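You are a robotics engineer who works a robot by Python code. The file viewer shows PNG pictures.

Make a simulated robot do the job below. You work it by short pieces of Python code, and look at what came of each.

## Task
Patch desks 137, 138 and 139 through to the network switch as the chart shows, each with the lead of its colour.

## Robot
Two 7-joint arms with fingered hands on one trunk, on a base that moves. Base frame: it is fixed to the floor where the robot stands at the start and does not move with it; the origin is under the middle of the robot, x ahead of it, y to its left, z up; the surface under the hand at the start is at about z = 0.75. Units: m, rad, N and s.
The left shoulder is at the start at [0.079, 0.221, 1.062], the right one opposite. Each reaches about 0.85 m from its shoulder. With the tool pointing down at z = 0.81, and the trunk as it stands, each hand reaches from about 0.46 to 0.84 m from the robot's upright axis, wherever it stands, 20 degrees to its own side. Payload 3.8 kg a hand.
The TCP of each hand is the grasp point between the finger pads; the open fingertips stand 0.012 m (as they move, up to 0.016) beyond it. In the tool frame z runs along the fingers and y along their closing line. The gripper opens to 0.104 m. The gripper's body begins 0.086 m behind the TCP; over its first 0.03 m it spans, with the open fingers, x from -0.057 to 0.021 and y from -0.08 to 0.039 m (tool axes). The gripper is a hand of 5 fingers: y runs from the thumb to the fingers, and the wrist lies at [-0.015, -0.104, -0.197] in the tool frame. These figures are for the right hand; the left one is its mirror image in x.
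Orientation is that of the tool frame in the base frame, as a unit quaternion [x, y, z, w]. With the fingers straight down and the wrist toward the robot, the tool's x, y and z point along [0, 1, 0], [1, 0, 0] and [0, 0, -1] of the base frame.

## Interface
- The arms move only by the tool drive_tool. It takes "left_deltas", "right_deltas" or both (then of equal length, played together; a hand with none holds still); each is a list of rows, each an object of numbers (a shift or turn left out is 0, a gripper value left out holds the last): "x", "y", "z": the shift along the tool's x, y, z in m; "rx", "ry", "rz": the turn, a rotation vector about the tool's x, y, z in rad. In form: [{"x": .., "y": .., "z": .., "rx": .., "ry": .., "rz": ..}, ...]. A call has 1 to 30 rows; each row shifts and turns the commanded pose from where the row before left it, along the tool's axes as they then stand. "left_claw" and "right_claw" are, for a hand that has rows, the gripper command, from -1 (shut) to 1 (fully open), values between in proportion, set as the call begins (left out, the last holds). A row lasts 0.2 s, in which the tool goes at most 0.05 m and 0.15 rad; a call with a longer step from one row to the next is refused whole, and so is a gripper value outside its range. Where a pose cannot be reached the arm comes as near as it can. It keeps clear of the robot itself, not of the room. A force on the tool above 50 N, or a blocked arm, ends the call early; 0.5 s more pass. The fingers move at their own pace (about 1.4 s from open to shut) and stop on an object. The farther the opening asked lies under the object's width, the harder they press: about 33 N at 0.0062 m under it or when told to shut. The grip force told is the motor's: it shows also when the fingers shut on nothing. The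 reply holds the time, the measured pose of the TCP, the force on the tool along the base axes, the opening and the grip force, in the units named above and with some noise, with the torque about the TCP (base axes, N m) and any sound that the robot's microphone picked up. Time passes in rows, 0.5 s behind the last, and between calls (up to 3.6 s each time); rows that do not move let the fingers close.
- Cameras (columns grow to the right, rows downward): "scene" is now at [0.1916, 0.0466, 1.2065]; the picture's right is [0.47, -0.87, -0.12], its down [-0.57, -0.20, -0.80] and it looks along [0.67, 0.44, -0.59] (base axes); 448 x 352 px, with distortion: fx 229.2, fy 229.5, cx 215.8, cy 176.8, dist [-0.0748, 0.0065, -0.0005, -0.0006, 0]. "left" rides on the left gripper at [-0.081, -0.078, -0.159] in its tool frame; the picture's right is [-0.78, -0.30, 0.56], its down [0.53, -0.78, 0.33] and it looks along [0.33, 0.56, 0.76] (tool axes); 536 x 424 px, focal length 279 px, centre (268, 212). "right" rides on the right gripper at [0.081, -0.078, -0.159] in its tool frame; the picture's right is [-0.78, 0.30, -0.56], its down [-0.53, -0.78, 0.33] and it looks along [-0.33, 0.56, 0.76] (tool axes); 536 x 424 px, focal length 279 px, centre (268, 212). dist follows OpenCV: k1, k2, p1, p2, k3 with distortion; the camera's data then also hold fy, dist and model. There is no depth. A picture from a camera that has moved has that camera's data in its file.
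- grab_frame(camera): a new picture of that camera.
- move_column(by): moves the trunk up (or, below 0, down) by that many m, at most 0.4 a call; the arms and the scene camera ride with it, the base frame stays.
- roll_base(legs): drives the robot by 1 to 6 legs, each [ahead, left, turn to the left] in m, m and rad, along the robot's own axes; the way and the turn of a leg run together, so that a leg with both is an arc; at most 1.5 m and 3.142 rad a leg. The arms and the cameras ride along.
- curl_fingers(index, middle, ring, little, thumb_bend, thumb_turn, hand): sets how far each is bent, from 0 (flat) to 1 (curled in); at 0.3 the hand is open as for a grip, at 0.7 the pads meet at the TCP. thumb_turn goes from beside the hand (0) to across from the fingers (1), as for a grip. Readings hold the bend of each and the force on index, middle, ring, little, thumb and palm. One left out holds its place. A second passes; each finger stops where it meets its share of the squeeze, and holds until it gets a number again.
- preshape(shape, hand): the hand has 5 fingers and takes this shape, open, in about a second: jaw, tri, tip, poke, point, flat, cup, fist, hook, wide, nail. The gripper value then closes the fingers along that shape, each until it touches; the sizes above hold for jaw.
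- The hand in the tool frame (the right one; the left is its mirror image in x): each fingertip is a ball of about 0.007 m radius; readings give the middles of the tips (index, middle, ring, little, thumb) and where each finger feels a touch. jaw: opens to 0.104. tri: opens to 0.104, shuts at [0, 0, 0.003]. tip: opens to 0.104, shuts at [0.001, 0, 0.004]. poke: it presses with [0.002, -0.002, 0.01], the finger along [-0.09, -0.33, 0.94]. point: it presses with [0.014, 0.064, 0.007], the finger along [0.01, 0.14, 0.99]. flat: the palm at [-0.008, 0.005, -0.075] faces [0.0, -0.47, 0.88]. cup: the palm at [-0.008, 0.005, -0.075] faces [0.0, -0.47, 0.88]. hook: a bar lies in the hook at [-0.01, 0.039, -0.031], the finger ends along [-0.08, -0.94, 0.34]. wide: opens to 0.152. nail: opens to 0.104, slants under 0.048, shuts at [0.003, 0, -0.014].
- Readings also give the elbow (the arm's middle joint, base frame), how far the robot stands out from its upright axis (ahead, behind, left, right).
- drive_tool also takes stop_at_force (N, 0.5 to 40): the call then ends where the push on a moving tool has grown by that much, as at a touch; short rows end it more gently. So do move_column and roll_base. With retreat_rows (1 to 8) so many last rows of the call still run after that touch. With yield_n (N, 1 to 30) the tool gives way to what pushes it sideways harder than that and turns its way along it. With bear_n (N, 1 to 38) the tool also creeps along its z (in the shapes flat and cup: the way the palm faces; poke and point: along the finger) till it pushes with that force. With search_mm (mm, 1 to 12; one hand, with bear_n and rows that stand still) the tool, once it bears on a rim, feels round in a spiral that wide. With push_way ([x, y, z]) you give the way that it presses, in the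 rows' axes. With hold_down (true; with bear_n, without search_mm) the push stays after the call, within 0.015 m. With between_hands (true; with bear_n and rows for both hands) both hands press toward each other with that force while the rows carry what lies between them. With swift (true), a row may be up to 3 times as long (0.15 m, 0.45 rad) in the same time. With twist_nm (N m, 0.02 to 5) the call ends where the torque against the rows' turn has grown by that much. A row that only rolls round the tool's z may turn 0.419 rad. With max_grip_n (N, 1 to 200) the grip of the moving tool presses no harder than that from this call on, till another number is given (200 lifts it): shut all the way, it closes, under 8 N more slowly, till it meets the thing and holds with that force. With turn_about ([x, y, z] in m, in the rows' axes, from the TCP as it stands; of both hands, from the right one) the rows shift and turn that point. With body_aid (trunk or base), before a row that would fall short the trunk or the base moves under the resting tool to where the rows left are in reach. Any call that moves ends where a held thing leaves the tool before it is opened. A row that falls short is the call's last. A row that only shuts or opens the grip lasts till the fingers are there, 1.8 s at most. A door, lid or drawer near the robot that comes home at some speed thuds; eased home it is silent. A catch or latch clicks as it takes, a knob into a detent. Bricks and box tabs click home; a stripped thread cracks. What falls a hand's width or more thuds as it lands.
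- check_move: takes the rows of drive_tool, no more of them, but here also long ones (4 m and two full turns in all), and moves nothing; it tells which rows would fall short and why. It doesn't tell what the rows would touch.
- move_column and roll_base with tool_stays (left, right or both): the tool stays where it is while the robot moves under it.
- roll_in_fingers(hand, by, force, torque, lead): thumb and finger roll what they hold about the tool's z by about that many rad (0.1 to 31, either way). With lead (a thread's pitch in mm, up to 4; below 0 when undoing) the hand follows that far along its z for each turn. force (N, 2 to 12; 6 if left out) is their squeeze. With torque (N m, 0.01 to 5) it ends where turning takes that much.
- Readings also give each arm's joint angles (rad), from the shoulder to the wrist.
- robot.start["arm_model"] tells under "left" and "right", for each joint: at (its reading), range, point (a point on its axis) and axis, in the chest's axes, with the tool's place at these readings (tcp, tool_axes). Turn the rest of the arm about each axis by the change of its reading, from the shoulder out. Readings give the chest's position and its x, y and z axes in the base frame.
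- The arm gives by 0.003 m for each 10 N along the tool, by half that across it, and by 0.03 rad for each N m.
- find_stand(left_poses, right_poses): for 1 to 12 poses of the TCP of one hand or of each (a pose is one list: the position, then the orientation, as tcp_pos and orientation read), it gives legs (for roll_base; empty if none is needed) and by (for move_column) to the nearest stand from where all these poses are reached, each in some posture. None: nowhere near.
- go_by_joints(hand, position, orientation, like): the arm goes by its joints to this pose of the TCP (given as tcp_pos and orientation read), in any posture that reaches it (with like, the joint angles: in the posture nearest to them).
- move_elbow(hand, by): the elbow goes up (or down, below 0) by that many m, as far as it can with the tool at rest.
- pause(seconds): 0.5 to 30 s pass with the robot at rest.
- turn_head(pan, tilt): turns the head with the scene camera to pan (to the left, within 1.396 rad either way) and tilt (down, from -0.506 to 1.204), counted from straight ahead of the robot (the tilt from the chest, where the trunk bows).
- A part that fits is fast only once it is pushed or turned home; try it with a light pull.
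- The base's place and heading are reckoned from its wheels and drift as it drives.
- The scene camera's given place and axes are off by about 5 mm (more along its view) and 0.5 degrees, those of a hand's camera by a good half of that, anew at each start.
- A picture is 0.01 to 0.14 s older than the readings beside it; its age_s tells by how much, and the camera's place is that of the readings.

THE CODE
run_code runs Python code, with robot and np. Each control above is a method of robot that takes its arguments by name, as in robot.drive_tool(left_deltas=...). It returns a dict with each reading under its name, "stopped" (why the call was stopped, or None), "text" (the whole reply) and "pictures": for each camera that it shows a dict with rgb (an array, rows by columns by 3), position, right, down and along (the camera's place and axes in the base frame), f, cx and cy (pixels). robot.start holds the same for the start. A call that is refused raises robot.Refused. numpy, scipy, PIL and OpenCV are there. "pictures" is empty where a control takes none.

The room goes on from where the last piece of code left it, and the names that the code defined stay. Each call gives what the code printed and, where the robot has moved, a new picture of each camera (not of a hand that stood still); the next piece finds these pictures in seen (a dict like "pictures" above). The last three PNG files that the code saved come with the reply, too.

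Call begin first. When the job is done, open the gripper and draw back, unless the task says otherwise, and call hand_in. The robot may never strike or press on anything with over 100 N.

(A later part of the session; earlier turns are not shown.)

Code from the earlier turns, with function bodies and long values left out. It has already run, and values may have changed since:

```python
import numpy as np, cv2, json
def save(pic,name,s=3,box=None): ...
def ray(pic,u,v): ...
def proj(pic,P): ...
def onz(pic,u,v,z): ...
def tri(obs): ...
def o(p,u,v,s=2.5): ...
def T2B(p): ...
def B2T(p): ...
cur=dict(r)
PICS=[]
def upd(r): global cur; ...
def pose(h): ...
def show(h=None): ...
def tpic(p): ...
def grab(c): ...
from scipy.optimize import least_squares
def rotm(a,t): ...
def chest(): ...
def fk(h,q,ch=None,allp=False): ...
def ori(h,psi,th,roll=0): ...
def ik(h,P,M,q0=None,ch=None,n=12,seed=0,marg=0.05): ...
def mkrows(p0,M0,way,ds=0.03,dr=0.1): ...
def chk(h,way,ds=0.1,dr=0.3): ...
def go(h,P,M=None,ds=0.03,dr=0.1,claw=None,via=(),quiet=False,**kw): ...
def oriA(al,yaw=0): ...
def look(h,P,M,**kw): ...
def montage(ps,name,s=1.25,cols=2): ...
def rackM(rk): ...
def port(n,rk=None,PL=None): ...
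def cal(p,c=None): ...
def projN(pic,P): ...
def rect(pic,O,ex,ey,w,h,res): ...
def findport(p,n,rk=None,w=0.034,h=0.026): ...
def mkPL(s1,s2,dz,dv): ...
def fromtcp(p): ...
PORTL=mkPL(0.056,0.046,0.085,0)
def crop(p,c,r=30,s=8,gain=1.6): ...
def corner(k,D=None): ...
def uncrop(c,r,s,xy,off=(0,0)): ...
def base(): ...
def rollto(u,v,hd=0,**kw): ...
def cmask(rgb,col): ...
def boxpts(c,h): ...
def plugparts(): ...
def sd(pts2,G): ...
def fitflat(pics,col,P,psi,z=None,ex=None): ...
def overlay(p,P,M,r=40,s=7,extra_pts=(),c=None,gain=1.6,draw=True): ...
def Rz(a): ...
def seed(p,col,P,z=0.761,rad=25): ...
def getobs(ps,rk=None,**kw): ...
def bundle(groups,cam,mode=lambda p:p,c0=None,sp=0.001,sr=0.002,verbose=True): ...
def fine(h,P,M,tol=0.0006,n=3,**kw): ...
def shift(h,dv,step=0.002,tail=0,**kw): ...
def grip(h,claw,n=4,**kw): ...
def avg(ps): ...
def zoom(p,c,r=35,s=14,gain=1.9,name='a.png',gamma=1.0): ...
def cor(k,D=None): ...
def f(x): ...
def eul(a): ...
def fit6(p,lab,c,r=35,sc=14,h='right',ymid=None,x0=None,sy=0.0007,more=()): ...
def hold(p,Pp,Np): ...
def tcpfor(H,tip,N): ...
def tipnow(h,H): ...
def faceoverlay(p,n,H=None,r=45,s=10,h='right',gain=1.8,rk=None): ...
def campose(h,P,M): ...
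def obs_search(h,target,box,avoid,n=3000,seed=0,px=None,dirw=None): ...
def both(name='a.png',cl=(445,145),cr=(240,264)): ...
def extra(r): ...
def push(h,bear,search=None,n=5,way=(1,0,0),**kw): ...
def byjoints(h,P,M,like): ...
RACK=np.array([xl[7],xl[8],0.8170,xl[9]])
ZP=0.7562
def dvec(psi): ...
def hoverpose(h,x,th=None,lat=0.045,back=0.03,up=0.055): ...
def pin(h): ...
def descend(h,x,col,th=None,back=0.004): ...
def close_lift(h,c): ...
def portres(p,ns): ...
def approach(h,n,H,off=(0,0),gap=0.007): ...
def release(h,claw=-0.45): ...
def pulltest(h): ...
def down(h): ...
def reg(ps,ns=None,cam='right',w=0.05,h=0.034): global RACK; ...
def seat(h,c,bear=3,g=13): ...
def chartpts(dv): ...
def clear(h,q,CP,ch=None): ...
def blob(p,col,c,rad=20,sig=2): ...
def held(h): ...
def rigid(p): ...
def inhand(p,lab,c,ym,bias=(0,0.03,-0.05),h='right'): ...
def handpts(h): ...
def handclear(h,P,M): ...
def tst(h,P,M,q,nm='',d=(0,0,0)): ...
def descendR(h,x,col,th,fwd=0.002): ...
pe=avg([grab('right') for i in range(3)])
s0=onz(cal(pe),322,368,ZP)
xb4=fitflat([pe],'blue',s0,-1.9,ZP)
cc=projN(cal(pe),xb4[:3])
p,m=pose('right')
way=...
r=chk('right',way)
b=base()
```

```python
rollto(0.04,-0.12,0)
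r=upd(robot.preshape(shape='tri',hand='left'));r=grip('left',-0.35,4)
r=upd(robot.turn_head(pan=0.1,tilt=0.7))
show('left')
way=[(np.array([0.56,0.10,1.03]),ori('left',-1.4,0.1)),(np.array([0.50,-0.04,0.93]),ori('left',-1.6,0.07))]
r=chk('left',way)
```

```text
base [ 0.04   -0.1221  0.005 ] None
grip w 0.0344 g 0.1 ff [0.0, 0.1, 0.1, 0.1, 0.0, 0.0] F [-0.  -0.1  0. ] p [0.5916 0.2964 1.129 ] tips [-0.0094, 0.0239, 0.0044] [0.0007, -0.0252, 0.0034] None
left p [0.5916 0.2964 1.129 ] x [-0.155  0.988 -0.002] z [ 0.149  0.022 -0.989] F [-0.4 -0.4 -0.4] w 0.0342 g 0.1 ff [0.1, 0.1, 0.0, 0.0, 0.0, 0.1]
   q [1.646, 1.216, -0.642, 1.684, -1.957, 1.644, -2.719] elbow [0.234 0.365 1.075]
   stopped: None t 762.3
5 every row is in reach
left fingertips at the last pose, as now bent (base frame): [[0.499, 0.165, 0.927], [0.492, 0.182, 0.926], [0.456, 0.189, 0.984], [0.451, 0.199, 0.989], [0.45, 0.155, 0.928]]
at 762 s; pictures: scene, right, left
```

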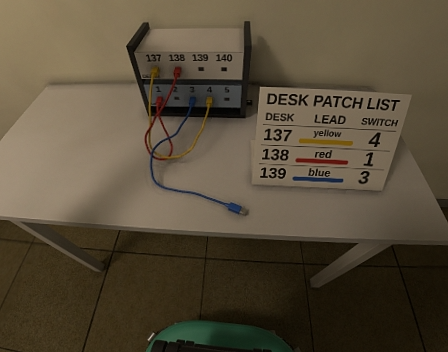

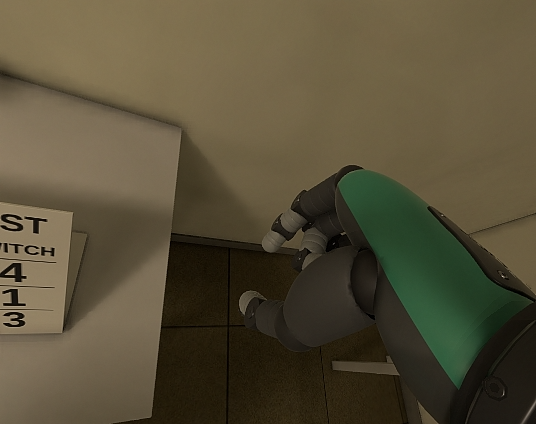

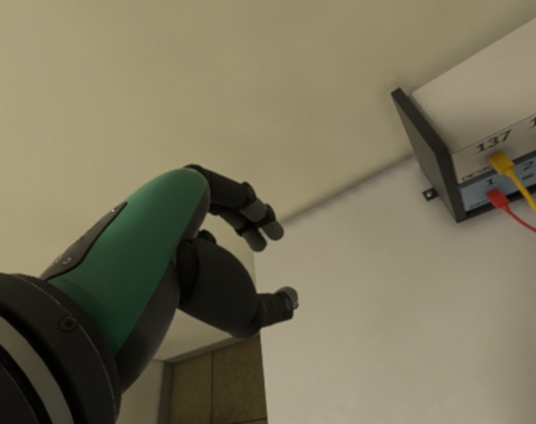

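```python
ps_=grab('scene');s1=onz(ps_,233,208,ZP) if True else None;print('scene est',s1)
go('left',*way[-1],via=way[:-1],ds=0.02)
Ph,Mh=hoverpose('left',xb4,0.07,0.008,0.035,0.055)
r=chk('left',[(Ph,Mh)])
if 'every row' in r['text']:
    pf=look('left',Ph,Mh,ds=0.012,dr=0.06)
    pf=avg([grab('left') for i in range(3)])
    s0=seed(pf,'blue',xb4[:3],ZP,25);xb5=fitflat([pf],'blue',s0,xb4[3],ZP);print(s0,xb5)
    cc=projN(cal(pf),xb5[:3])
    montage([crop(pf,cc,40,8,2.0)[0],overlay(pf,xb5[:3],Rz(xb5[3]),r=40,s=8,gain=2.0)],'a.png',1,2)
    show('left')
```

```text
scene est [ 0.4646 -0.1166  0.7562]
go left p [ 0.4977 -0.0396  0.9309] err [-0.0023  0.0004  0.0009] rot err [-0.004 -0.004  0.002] F [ 0.1 -0.6  0.2] w 0.0342 el [0.33 0.29 1.  ] stop None
2 every row is in reach
left fingertips at the last pose, as now bent (base frame): [[0.485, 0.092, 0.807], [0.483, 0.109, 0.806], [0.451, 0.127, 0.864], [0.449, 0.138, 0.869], [0.435, 0.096, 0.808]]
go left p [ 0.4615 -0.0967  0.8107] err [ 0.0023 -0.0016 -0.0005] rot err [ 0.009  0.003 -0.003] F [ 0.5 -0.1 -1.4] w 0.0342 el [0.32 0.28 0.95] stop None
[ 0.4607 -0.123   0.7562] [ 0.4604 -0.1226  0.7562 -1.9255]
left p [ 0.4615 -0.0968  0.8111] x [ 0.315  0.947 -0.065] z [-0.023 -0.061 -0.998] F [ 0.3  0.3 -0.9] w 0.0342 g 0.0 ff [0.0, 0.1, 0.1, 0.1, 0.0, 0.0]
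   q [1.246, 0.77, -1.251, 2.363, -2.484, 1.461, -1.986] elbow [0.317 0.283 0.947]
   stopped: None t 770.4
at 770 s; pictures: scene, left, a.png
```

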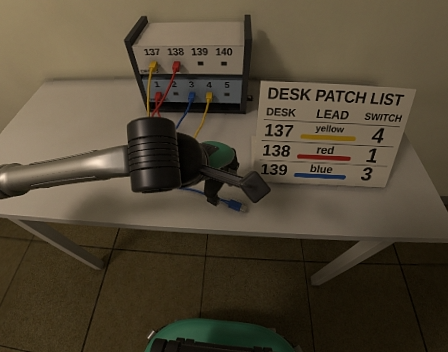

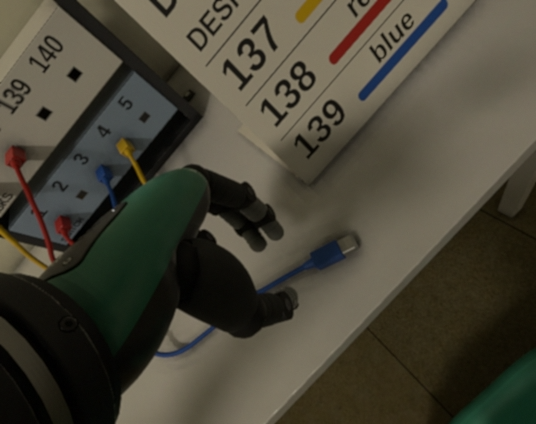

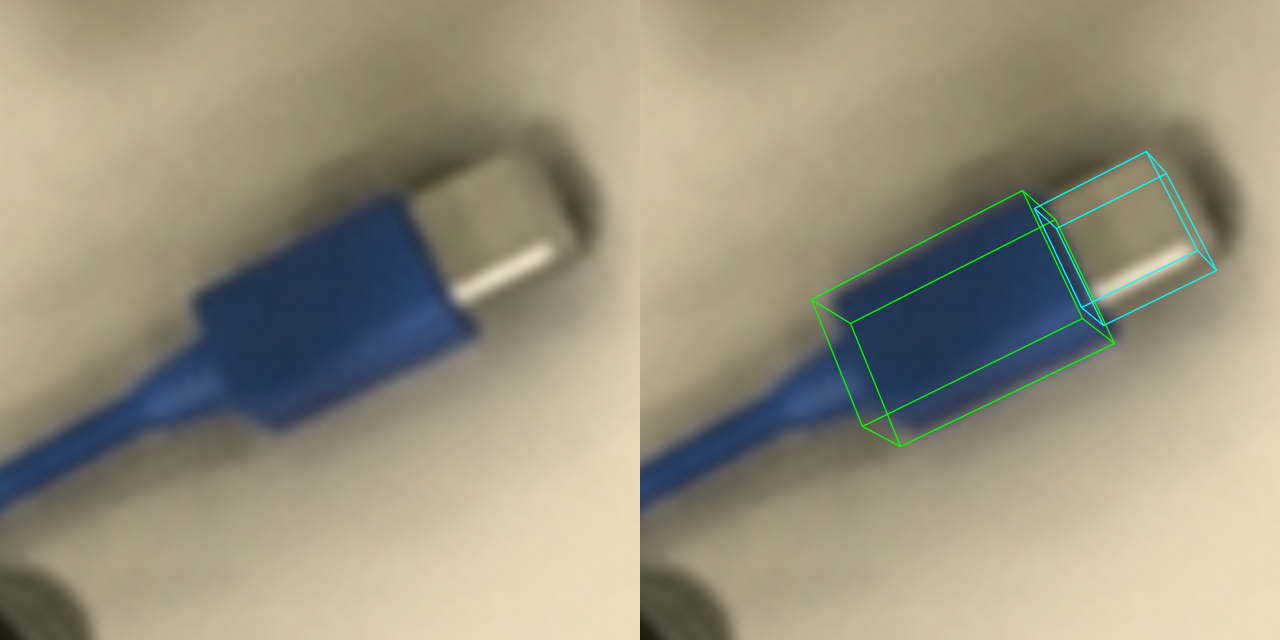

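```python
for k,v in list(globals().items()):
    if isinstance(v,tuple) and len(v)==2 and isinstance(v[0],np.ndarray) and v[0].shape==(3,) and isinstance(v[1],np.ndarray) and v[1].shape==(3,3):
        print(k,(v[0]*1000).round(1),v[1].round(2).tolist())
for p in PICS[205:236]:
    if p['cam']!='scene': print(p['id'],p['cam'],p['tcp'][0].round(4))
zoom(pf,cc,r=35,s=14)
```

```text
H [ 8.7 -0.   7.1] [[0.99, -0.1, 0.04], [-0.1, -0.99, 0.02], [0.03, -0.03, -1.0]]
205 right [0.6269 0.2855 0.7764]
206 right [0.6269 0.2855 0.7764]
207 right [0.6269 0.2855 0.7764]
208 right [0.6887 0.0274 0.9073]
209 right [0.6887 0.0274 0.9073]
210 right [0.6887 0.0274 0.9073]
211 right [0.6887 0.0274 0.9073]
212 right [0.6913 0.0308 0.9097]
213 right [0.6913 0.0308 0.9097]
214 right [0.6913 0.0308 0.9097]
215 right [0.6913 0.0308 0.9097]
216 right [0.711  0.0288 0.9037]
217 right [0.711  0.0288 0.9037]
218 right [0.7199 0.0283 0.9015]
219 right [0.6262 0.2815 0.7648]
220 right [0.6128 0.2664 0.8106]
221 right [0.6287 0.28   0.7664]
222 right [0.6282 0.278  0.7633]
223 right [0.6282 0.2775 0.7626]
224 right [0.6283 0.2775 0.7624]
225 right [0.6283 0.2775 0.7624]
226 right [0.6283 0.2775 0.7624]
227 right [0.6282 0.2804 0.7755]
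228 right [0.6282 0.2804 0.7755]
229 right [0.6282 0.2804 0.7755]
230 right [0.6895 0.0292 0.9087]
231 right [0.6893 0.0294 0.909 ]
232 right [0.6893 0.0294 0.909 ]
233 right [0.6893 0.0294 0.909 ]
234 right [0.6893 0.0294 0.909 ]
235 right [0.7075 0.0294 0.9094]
at 770 s; pictures: a.png
```

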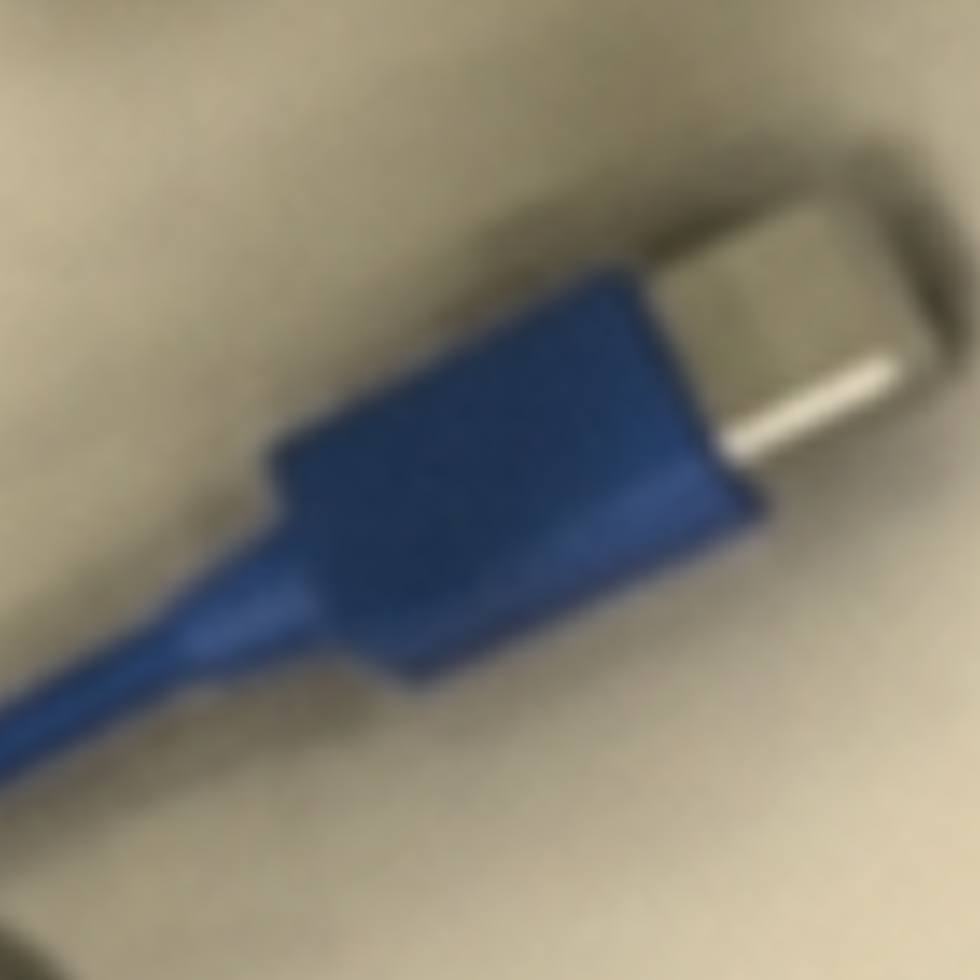

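```python
def fit3(p,lab,c,x0,r=35,sc=14):
    q=cal(p)
    f=lambda y:np.concatenate([projN(q,np.r_[y[:2],ZP]+Rz(y[2])@cor(k))-uncrop(c,r,sc,v) for k,v in lab.items()])
    s=least_squares(f,[x0[0],x0[1],x0[3]],x_scale=[.001,.001,.05]);print('fit3',s.x,'res',s.fun.round(1))
    return np.r_[s.x[:2],ZP,s.x[2]]
xb6=fit3(pf,dict(tFL=(628,252),tBL=(260,455),bFR=(778,518),bBR=(415,697),rtR=(725,455),ctR=(900,368),ctL=(822,192)),cc,xb5)
r=upd(robot.move_elbow(hand='left',by=0.09));show('left')
d,l=dvec(xb6[3]);M=ori('left',xb6[3],0.07);G=xb6[:3]-0.007*d-M@pin('left');G[2]=0.7625
r=grip('left',-0.42,3)
go('left',G+[0,0,0.018],M,via=[(G+[0,0,0.035],M)],ds=0.008,stop_at_force=4)
fine('left',G+[0,0,0.016],M,n=2)
shift('left',[0,0,-0.010],0.002,stop_at_force=2.5,tail=2)
pg=avg([grab('left') for i in range(3)]);zoom(pg,(292,268));print(fitflat([pg],'blue',xb6[:3],xb6[3],ZP))
```

```text
fit3 [ 0.4597 -0.124  -1.9167] res [-0.4  0.  -0.5 -0.6  0.5  0.1 -0.3  0.5  0.1  0.1  0.7 -0.2 -0.2 -0. ]
left p [ 0.4615 -0.0966  0.811 ] x [ 0.315  0.947 -0.065] z [-0.023 -0.061 -0.998] F [-0.6 -0.5 -0.5] w 0.0342 g 0.1 ff [0.1, 0.0, 0.1, 0.0, 0.1, 0.0]
   q [1.702, 0.808, -1.67, 2.363, -2.368, 1.267, -1.761] elbow [0.341 0.292 1.038]
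   stopped: None t 771.8
grip w 0.0282 g 0.1 ff [0.0, 0.0, 0.0, 0.0, 0.0, 0.0] F [ 0.1 -0.1 -0.2] p [ 0.4615 -0.0967  0.8111] tips [-0.0074, 0.0224, 0.0046] [0.0001, -0.0234, 0.0039] None
go left p [ 0.4615 -0.1147  0.7797] err [-0.0014  0.002  -0.0008] rot err [0.001 0.005 0.001] F [0.1 0.3 0.4] w 0.0282 el [0.35 0.27 1.02] stop None
fine [ 0.4622 -0.1167  0.7778] err [-0.7 -0.  -0.7] rot [-0.009 -0.006 -0.007] F [-0.1  0.2 -0.5]
shift [ 0.4631 -0.1163  0.7668] moved [  1.    0.4 -11. ] F [-0.2  0.2 -0.1] w 0.0282 ff [0.0, 0.1, 0.1, 0.1, 0.1, 0.1] stop None
[ 0.4601 -0.123   0.7562 -1.9308]
at 778 s; pictures: scene, left, a.png
```

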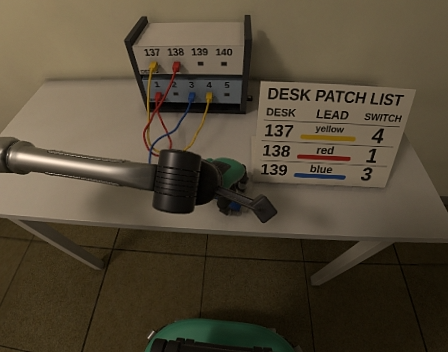

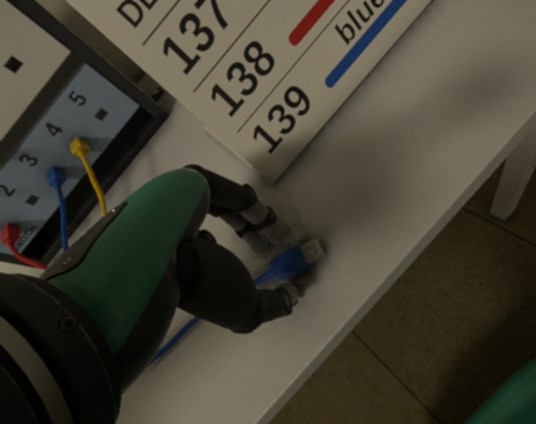

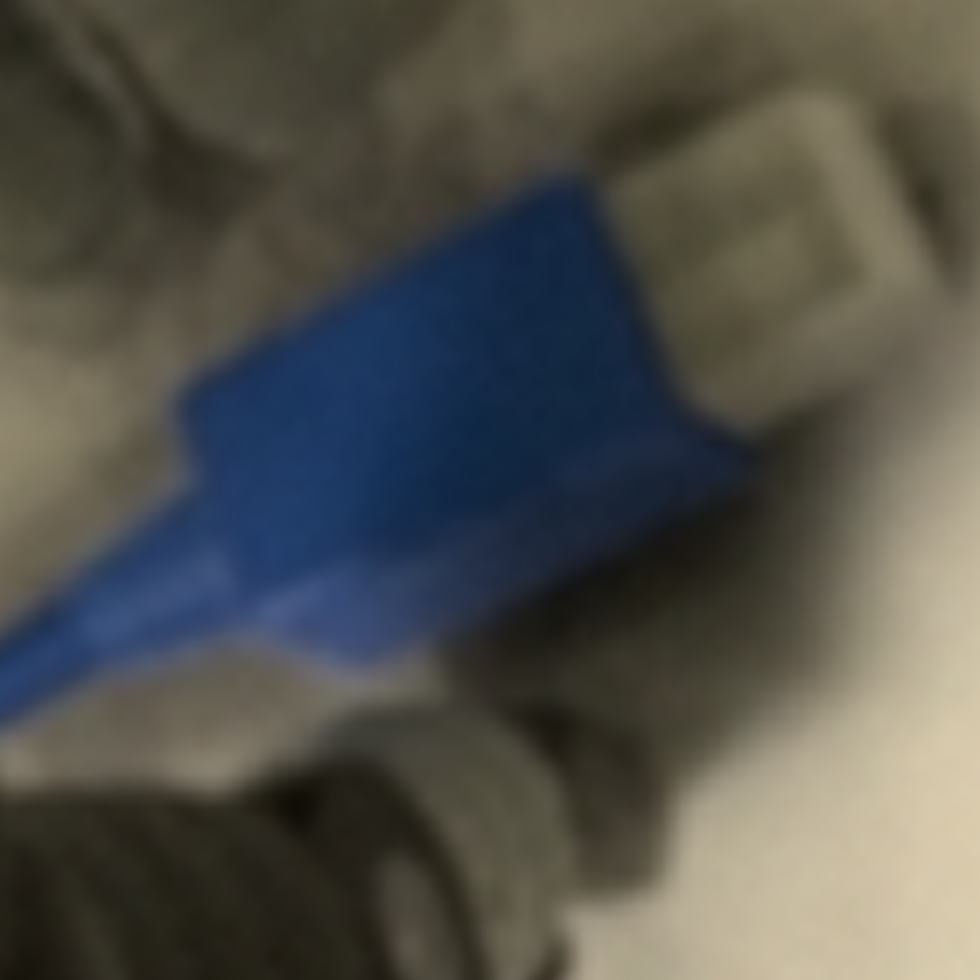

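```python
xb7=fit3(pg,dict(tFL=(582,158),tBL=(166,400),bFR=(765,465),bBR=(360,682),ctL=(805,85)),(292,268),xb6)
P,M=pose('left');print('plug in tool',(M.T@(xb7[:3]-P)*1000).round(1))
d,l=dvec(xb7[3]);M=ori('left',xb7[3],0.07);G=xb7[:3]-0.007*d-M@pin('left');G[2]=P[2]
fine('left',G,M,n=2,tol=0.0008)
r=shift('left',[0,0,-0.009],0.0006,stop_at_force=2.5);print(r.get('left_touch'))
P,M=pose('left');print('plug in tool',(M.T@(xb7[:3]-P)*1000).round(1))
```

```text
fit3 [ 0.4591 -0.1251 -1.9207] res [-0.3 -0.1  0.1 -0.7  0.6  0.3 -0.2  0.6 -0.3 -0.2]
plug in tool [-8.8 -0.8 11.3]
fine [ 0.4606 -0.1174  0.7675] err [-1.7  0.4  0.7] rot [ 0.001  0.    -0.007] F [-0.2  1.5 -0.4]
shift [ 0.4617 -0.1175  0.7618] moved [ 1.1 -0.2 -5.7] F [-0.1 -0.8  1.2] w 0.0294 ff [0.0, 0.1, 0.0, 0.0, 0.0, 0.0] stop stopped in row 9 (left hand): the force on the tool changed by as much as was asked; the commanded pose now lies on the row's line, as far along as the tool got
None
plug in tool [-7.5  0.2  6.2]
at 781 s; pictures: scene, left
```

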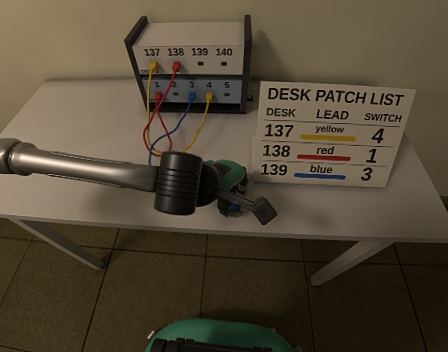

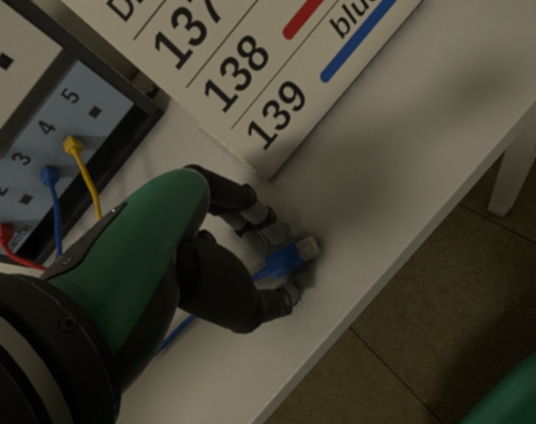

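```python
pt,pl=seat('left',(284,268),g=15);print(held('left'));show('left')
```

```text
bear [ 0.4616 -0.117   0.7621] [ 0.3 -0.1  2.1] [0.1, 2.8, 0.0, 0.0, 0.0, 0.0] [None, [0.0126, 0.0189, 0.0115], None, None, None]
grip w 0.0087 g 6.0 ff [4.6, 2.2, 0.0, 0.0, 7.8, 0.0] F [0.2 0.  3.1] p [ 0.4615 -0.1173  0.7617] tips [-0.0095, 0.0123, 0.0037] [0.001, -0.0119, 0.0026] None
[[-0.0086, 0.008, 0.0036], [0.0069, 0.0079, 0.0039], None, None, [-0.0015, -0.0074, 0.0053]]
grip w 0.0083 g 10.4 ff [6.0, 4.2, 0.0, 0.0, 10.5, 0.0] F [0.  0.4 2. ] p [ 0.4615 -0.1173  0.7617] tips [-0.0095, 0.0123, 0.0037] [0.0015, -0.0112, 0.0032] None
[[-0.008, 0.0084, 0.0039], [0.0072, 0.0073, 0.0037], None, None, [-0.0003, -0.0074, 0.004]]
shift [ 0.4614 -0.117   0.7759] moved [-0.1  0.4 14.2] F [-0.2 -0.   0. ] w 0.0071 ff [7.7, 5.2, 0.0, 0.0, 12.6, 0.0] stop None
[[-0.008, 0.0079, 0.0041], [0.0066, 0.0079, 0.0044], None, None, [-0.0006, -0.0059, 0.0026]]
True
left p [ 0.4614 -0.117   0.7759] x [ 0.349  0.934 -0.075] z [-0.024 -0.071 -0.997] F [0.8 0.4 0. ] w 0.0071 g 12.4 ff [7.7, 5.2, 0.0, 0.0, 12.6, 0.0]
   q [1.627, 0.733, -1.716, 2.295, -2.478, 1.222, -1.744] elbow [0.351 0.273 1.017]
   stopped: None t 786.8
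at 787 s; pictures: scene, left, a.png
```

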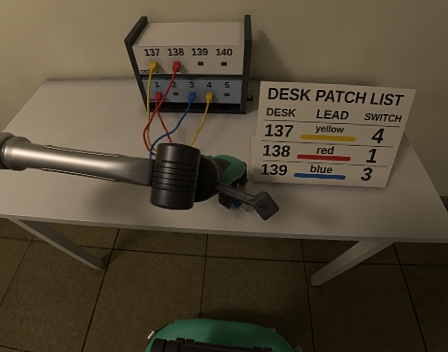

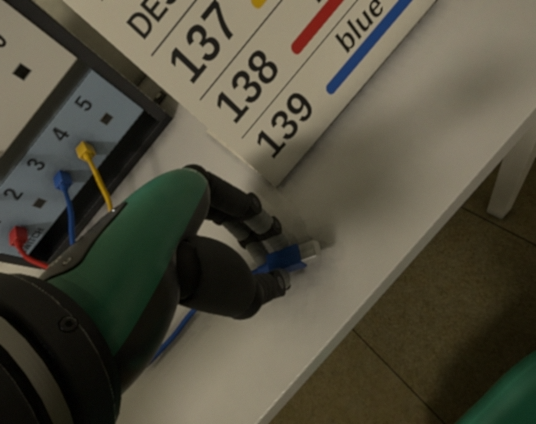

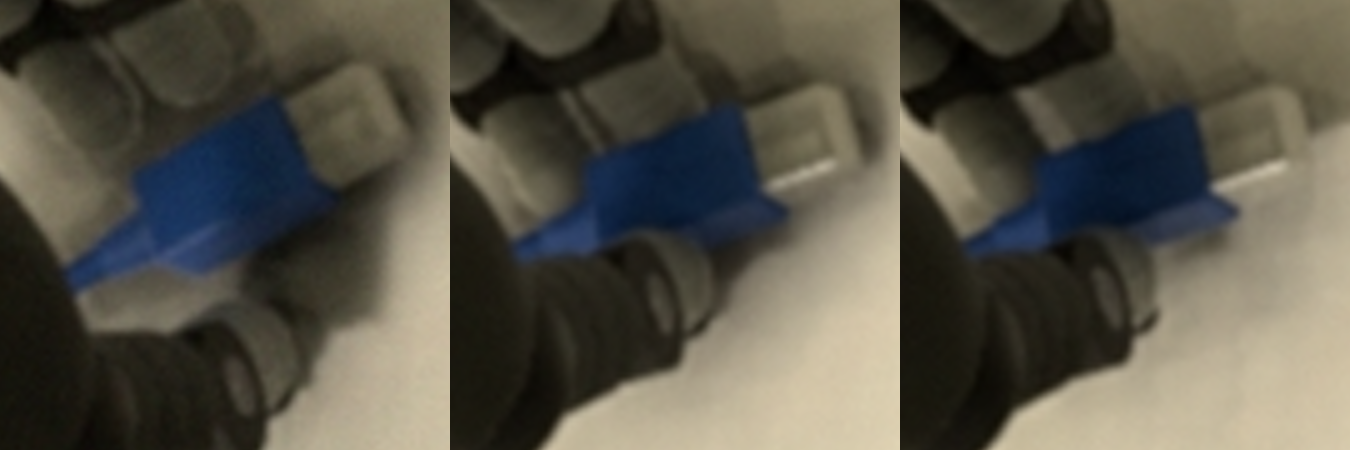

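```python
zoom(pt,(292,262),name='a.png');zoom(pl,(292,262),name='b.png')
```

```text
at 787 s; pictures: a.png, b.png
```

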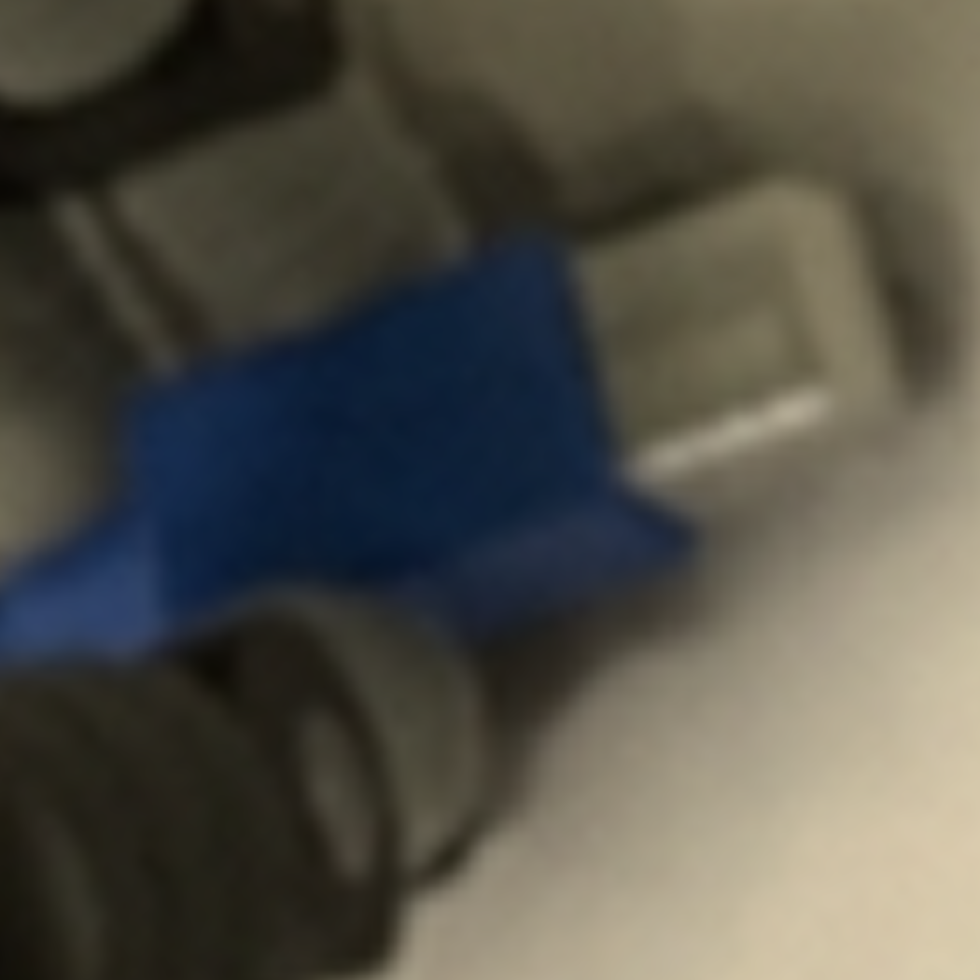

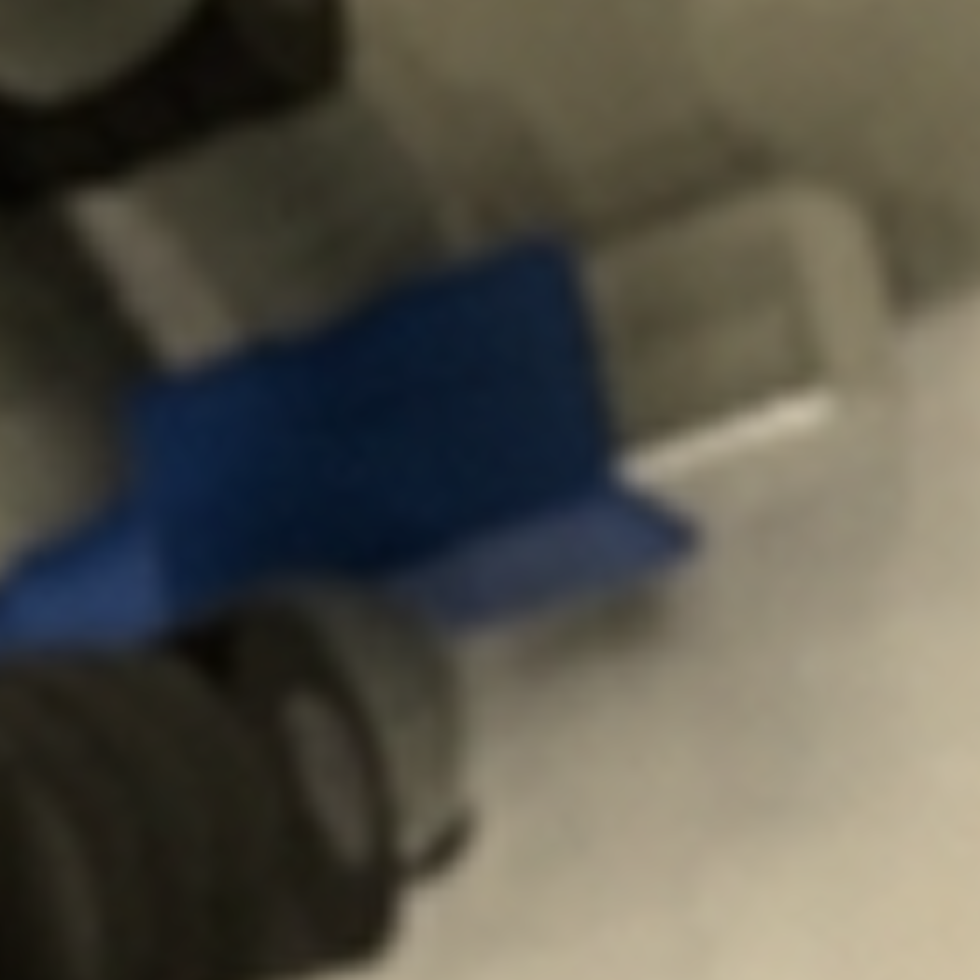

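```python
c=(292,262)
labT=dict(tFL=(558,225),tBL=(122,392),tFR=(618,500),bFR=(705,545),rtR=(625,478),ctR=(832,402),ctL=(785,178))
q=rigid(pt)
xg=fit3(q,labT,c,xb7)
H0=hold(q,xg[:3],Rz(xg[3]));print((H0[0]*1000).round(1),H0[1].round(3))
def fit6t(p,lab,c,H,r=35,sc=14,ymid=None,sy=0.0007,prior=0.5):
    q=cal(rigid(p));P,M=p['tcp']
    def f(x):
        N=M@H[1]@eul(x[3:]);X=P+M@(H[0]+x[:3])
        out=[(projN(q,X+N@cor(k))-uncrop(c,r,sc,v))/0.5 for k,v in lab.items()]
        if ymid is not None: out.append([((P+M@np.array(ymid)-X)@N[:,1])/sy])
        out.append(x[3:]/prior);return np.concatenate(out)
    s=least_squares(f,np.zeros(6),x_scale=[.001]*3+[.05]*3);sg=np.sqrt(np.diag(np.linalg.inv(s.jac.T@s.jac)))
    print('d',(s.x[:3]*1000).round(1),'ypr',s.x[3:].round(3),'sig',sg.round(4),'rms',np.sqrt((s.fun**2).mean()).round(2))
    return H[0]+s.x[:3],H[1]@eul(s.x[3:])
Hx=fit6t(pt,labT,c,H0,ymid=[0,0.0003,0.004])
labL=dict(tFL=(565,228),tBL=(125,388),tFR=(612,492),bFR=(705,542),rtR=(622,475),ctR=(832,403),ctL=(785,182))
Hx=fit6t(pl,labL,c,H0,ymid=[0,0.001,0.0035])
Pt,Mt=tcpfor(H0,port('139')+[0.013,0,0],rackM(RACK));print(Pt,Mt.round(3))
c0,C0=chest();b=base()
for bu,bv in[(0.09,-0.14),(0.10,-0.16),(0.10,-0.19),(0.11,-0.19)]:
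    d=(bu-b[0],bv-b[1],0);print(bu,bv)
    q=tst('left',Pt+[-0.07,0,0],Mt,np.array([2.159, 0.278, -2.093, 1.084, -1.583, 1.824, -0.831]),'pre',d)
    q=tst('left',Pt,Mt,q,'ins',d)
```

```text
fit3 [ 0.459  -0.1248 -2.081 ] res [-0.6 -0.5 -0.5 -0.4  0.   0.2  0.1  0.7 -0.   0.1  1.  -0.1 -0.1 -0.1]
[-7.4  0.3  6.1] [[-0.986 -0.152 -0.075]
 [-0.153  0.988  0.002]
 [ 0.074  0.013 -0.997]]
d [-0.2 -0.2  0.1] ypr [-0.002  0.029 -0.018] sig [0.0006 0.0006 0.0014 0.0133 0.0269 0.0323] rms 0.77
d [0.2 0.4 1.2] ypr [-0.008  0.025 -0.042] sig [0.0006 0.0006 0.0013 0.0132 0.0268 0.0326] rms 0.93
[ 0.73   -0.0294  0.9086] [[-0.981 -0.18   0.073]
 [-0.179  0.984  0.016]
 [-0.075  0.002 -0.997]]
0.09 -0.14
pre [ 2.2   0.2  -2.01  1.3  -1.43  1.92 -0.42] [0.141, 0.111, 0.176] [0.44 0.11 1.16] hand 0.05
ins [ 2.09 -0.01 -2.06  0.8  -1.5   1.89 -0.71] [0.159, 0.135, 0.225] [0.45 0.05 1.13] hand 0.077
0.1 -0.16
pre [ 2.22  0.27 -2.02  1.4  -1.44  1.91 -0.4 ] [0.141, 0.111, 0.176] [0.45 0.11 1.17] hand 0.05
ins [ 2.13  0.09 -2.06  0.96 -1.5   1.88 -0.66] [0.161, 0.135, 0.225] [0.46 0.06 1.14] hand 0.077
0.1 -0.19
pre [ 2.24  0.36 -2.04  1.46 -1.46  1.89 -0.43] [0.141, 0.111, 0.176] [0.44 0.11 1.17] hand 0.05
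ins [ 2.15  0.18 -2.07  1.04 -1.51  1.86 -0.67] [0.162, 0.135, 0.225] [0.46 0.06 1.15] hand 0.077
0.11 -0.19
pre [ 2.25  0.38 -2.04  1.51 -1.45  1.89 -0.4 ] [0.141, 0.111, 0.176] [0.45 0.11 1.17] hand 0.05
ins [ 2.17  0.21 -2.07  1.11 -1.5   1.87 -0.63] [0.163, 0.135, 0.225] [0.47 0.07 1.15] hand 0.077
at 787 s; pictures: none, as the robot has not moved
```

```python
way=[(np.array(P),ori('left',psi,0.07)) for P,psi in[([0.475,-0.105,0.82],-1.75),([0.51,-0.08,0.86],-1.2),([0.56,-0.055,0.89],-0.6),([0.60,-0.04,0.91],-0.2)]]
r=chk('left',way)
if 'every row' in r['text']:
    ims=[]
    for P,M in way:
        r=go('left',P,M,ds=0.007,dr=0.06);print(held('left'),cur['left_finger forces'],cur['left_joint angles'])
        ims.append(grab('left'))
        if r['stopped'] or not held('left'):break
    montage(ims,'a.png',1.0,2)
```

```text
7 every row is in reach
left fingertips at the last pose, as now bent (base frame): [[0.572, 0.219, 0.908], [0.555, 0.215, 0.907], [0.538, 0.195, 0.975], [0.526, 0.19, 0.979], [0.567, 0.195, 0.908]]
go left p [ 0.4748 -0.106   0.8219] err [-0.0002 -0.001   0.0019] rot err [0.004 0.003 0.001] F [-0.6 -0.2 -0.2] w 0.0071 el [0.36 0.27 1.04] stop None
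True [7.8, 5.2, 0.0, 0.0, 12.5, 0.0] [1.695, 0.716, -1.62, 2.306, -2.356, 1.396, -1.637]
go left p [ 0.5093 -0.0787  0.8605] err [-0.0007  0.0013  0.0005] rot err [-0.002  0.     0.005] F [0.  0.3 0.4] w 0.0071 el [0.38 0.24 1.05] stop None
True [7.8, 5.2, 0.1, 0.0, 12.5, 0.1] [1.735, 0.595, -1.525, 2.183, -2.255, 1.777, -1.241]
go left p [ 0.5599 -0.0566  0.888 ] err [-0.0001 -0.0016 -0.002 ] rot err [ 0.002  0.001 -0.009] F [-0.5  0.6 -0.1] w 0.0071 el [0.39 0.19 1.12] stop None
True [7.9, 5.4, 0.0, 0.1, 12.4, 0.0] [2.0, 0.421, -1.696, 1.841, -1.927, 1.888, -0.817]
go left p [ 0.6013 -0.0387  0.9099] err [ 0.0013  0.0013 -0.0001] rot err [-0.002  0.     0.001] F [ 0.4 -0.4 -0.4] w 0.0059 el [0.39 0.15 1.16] stop None
True [6.2, 4.8, 0.0, 0.1, 10.3, 0.0] [2.176, 0.269, -1.888, 1.51, -1.634, 1.878, -0.625]
at 796 s; pictures: scene, left, a.png
```

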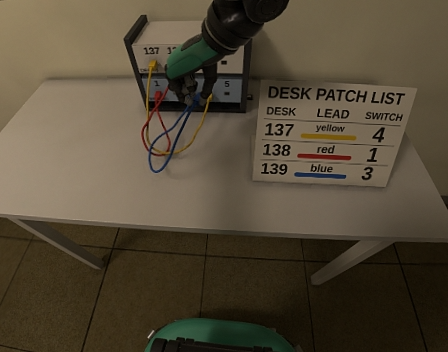

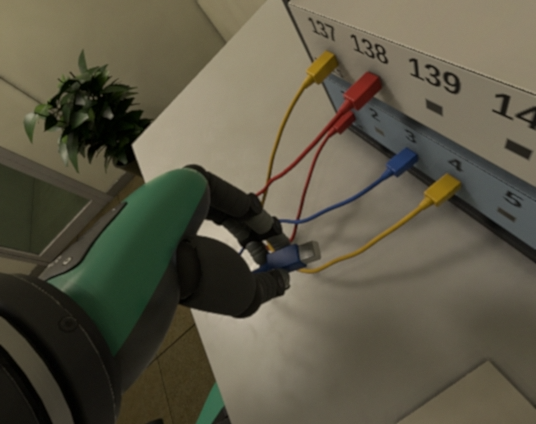

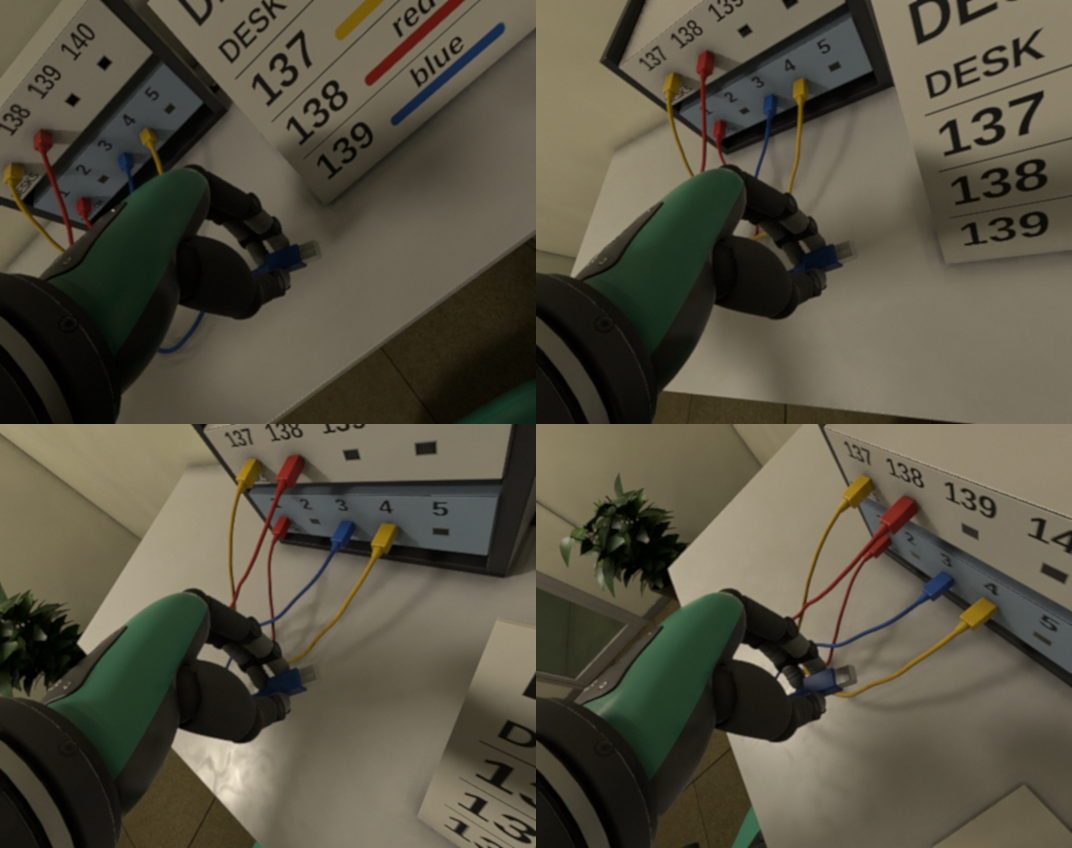

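```python
rollto(0.095,-0.175,0.0,tool_stays='left');show('left');print(held('left'))
vs=[]
upd(robot.pause(seconds=0.5));vs.append(avg([grab('left') for i in range(2)]))
for P,psi,th in[([0.585,-0.04,0.895],-0.6,0.12),([0.60,-0.015,0.885],-0.35,0.2),([0.63,-0.03,0.91],-0.1,0.12)]:
    M=ori('left',psi,th);r=chk('left',[(np.array(P),M)])
    if 'every row' not in r['text']: continue
    look('left',np.array(P),M,ds=0.007,dr=0.06);vs.append(avg([grab('left') for i in range(2)]));print(held('left'))
print(PORTL)
def drawports(p,rk=None):
    im=np.ascontiguousarray(np.clip(np.asarray(p['rgb'],float)*1.4,0,255).astype(np.uint8))
    for k in PORTL:
        a=projN(cal(p),port(k,rk));cv2.circle(im,tuple(int(round(t)) for t in a),2,(255,0,255),-1)
    return im
montage([drawports(p) for p in vs],'a.png',1.2,2)
```

```text
base [ 0.0963 -0.1738 -0.003 ] None
left p [ 0.5995 -0.0401  0.9105] x [-0.978  0.195 -0.072] z [ 0.07  -0.016 -0.997] F [-0.1  0.4 -0.1] w 0.0056 g 10.4 ff [6.5, 4.7, 0.0, 0.0, 10.5, 0.1]
   q [2.232, 0.515, -1.895, 1.859, -1.623, 1.904, -0.513] elbow [0.426 0.163 1.161]
   stopped: None t 798.5
True
2 every row is in reach
left fingertips at the last pose, as now bent (base frame): [[0.565, 0.211, 0.891], [0.547, 0.213, 0.89], [0.52, 0.202, 0.958], [0.507, 0.202, 0.961], [0.55, 0.189, 0.892]]
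go left p [ 0.5853 -0.0403  0.8948] err [ 0.0003 -0.0003 -0.0002] rot err [0.002 0.001 0.   ] F [-0.3  0.3  0.7] w 0.0056 el [0.4  0.2  1.17] stop None
True
1 every row is in reach
left fingertips at the last pose, as now bent (base frame): [[0.566, 0.243, 0.882], [0.548, 0.24, 0.88], [0.519, 0.223, 0.945], [0.507, 0.22, 0.947], [0.557, 0.218, 0.882]]
go left p [ 0.6022 -0.0146  0.8863] err [0.0022 0.0004 0.0013] rot err [-0.    -0.    -0.003] F [-0.  -0.3  0.4] w 0.0056 el [0.4  0.2  1.16] stop None
True
1 every row is in reach
left fingertips at the last pose, as now bent (base frame): [[0.593, 0.242, 0.906], [0.576, 0.235, 0.904], [0.558, 0.212, 0.972], [0.547, 0.207, 0.975], [0.591, 0.216, 0.906]]
go left p [ 0.6291 -0.0293  0.9112] err [-0.0009  0.0007  0.0012] rot err [ 0.002 -0.004 -0.001] F [ 0.8  0.1 -0.1] w 0.0056 el [0.42 0.15 1.18] stop None
True
{'137': (0.084, 0.085), '138': (0.028, 0.085), '139': (-0.028, 0.085), '140': (-0.084, 0.085), '1': (0.092, 0), '2': (0.046, 0), '3': (0.0, 0), '4': (-0.046, 0), '5': (-0.092, 0)}
at 807 s; pictures: scene, right, left, a.png
```

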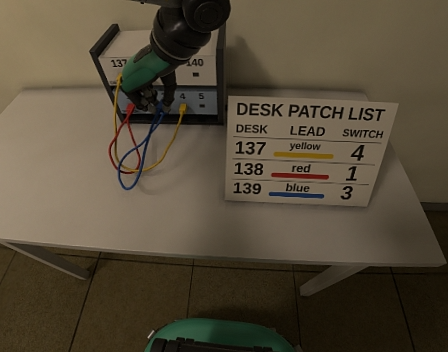

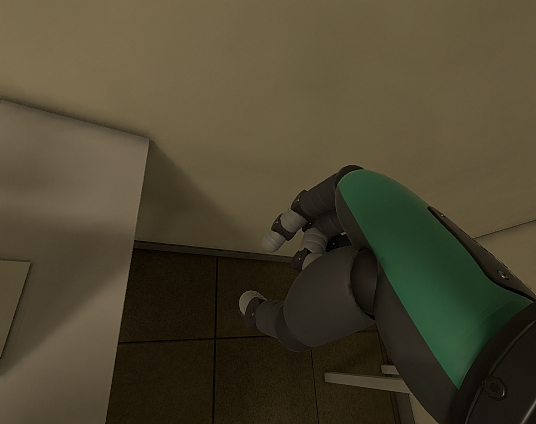

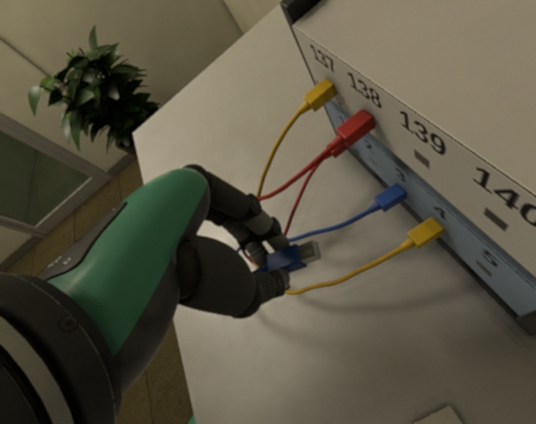

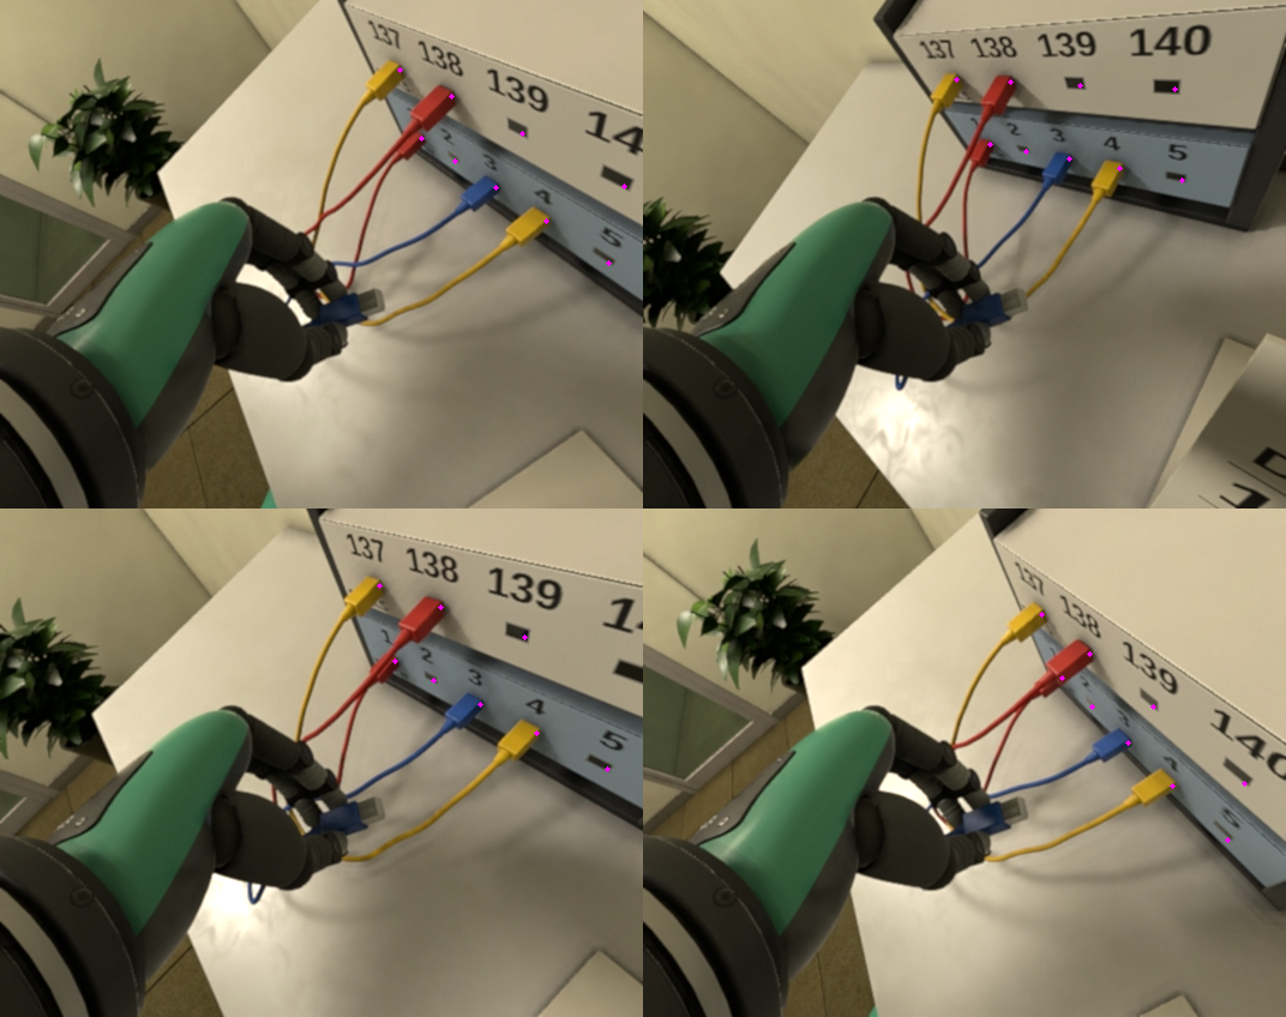

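```python
RACK_old=RACK.copy()
reg(vs,['139','140','2','5'])
for p in vs: portres(p,['139','140','2','5']);print()
H=H0
Pt,Mt=tcpfor(H,port('139')+[-0.04,0,0],rackM(RACK))
r=chk('left',[(Pt,Mt)])
if 'every row' in r['text']:
    look('left',Pt,Mt,ds=0.005,dr=0.04);fine('left',Pt,Mt);show('left')
    pp=avg([grab('left') for i in range(4)]);portres(pp,['139','140'])
    zoom(pp,(292,262))
```

```text
RACK [0.7518 0.0071 0.8167 0.0282] n 15 views 4 cost 3.5 sig [0.0005 0.0005 0.0004 0.0016]
139 px res [0.1 0.6] on face mm [ 0.  -0.1 -0.6]
140 px res [0.4 0.7] on face mm [ 0.  -0.3 -0.5]
2 px res [0.3 0.3] on face mm [ 0.  -0.4 -0.2]
5 px res [0.7 0.6] on face mm [ 0.  -0.6 -0.2]

139 px res [ 0.6 -0.5] on face mm [ 0.  -0.6  0.6]
140 px res [ 0.7 -0.7] on face mm [ 0.  -0.5  0.6]
2 px res [ 0.5 -0.4] on face mm [ 0.  -1.1  1. ]
5 px res [ 0.7 -0.5] on face mm [ 0.  -0.5  0.9]

139 px res [-0.2  0.3] on face mm [-0.   0.2 -0.4]
2 px res [0.1 0.2] on face mm [ 0.  -0.  -0.2]
5 px res [0.1 0.1] on face mm [ 0.  -0.1  0. ]

139 px res [-0.2  0.2] on face mm [-0.   0.2 -0.4]
140 px res [-0.4 -0.1] on face mm [-0.   0.2 -0.3]
2 px res [0.3 0.4] on face mm [ 0.  -0.4 -0.2]
5 px res [-0. -0.] on face mm [-0.  0. -0.]

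1 every row is in reach
left fingertips at the last pose, as now bent (base frame): [[0.631, 0.268, 0.901], [0.617, 0.257, 0.901], [0.609, 0.232, 0.97], [0.6, 0.224, 0.974], [0.637, 0.243, 0.903]]
go left p [ 0.6808 -0.0233  0.9039] err [ 0.0014  0.0001 -0.0033] rot err [-0.004 -0.     0.005] F [-0.6  1.   0. ] w 0.0052 el [0.44 0.1  1.16] stop None
fine [ 0.6809 -0.0258  0.9083] err [ 1.5 -2.5  1.1] rot [ 0.001 -0.005 -0.001] F [-0.3  0.6  0. ]
left p [ 0.6809 -0.0258  0.9083] x [-0.981 -0.179 -0.08 ] z [ 0.078  0.017 -0.997] F [-0.3  0.6  0. ] w 0.0052 g 13.6 ff [7.5, 6.2, 0.0, 0.0, 13.3, 0.0]
   q [2.239, 0.286, -2.068, 1.328, -1.452, 1.874, -0.494] elbow [0.442 0.096 1.166]
   stopped: None t 812.4
at 812 s; pictures: scene, left, a.png
```

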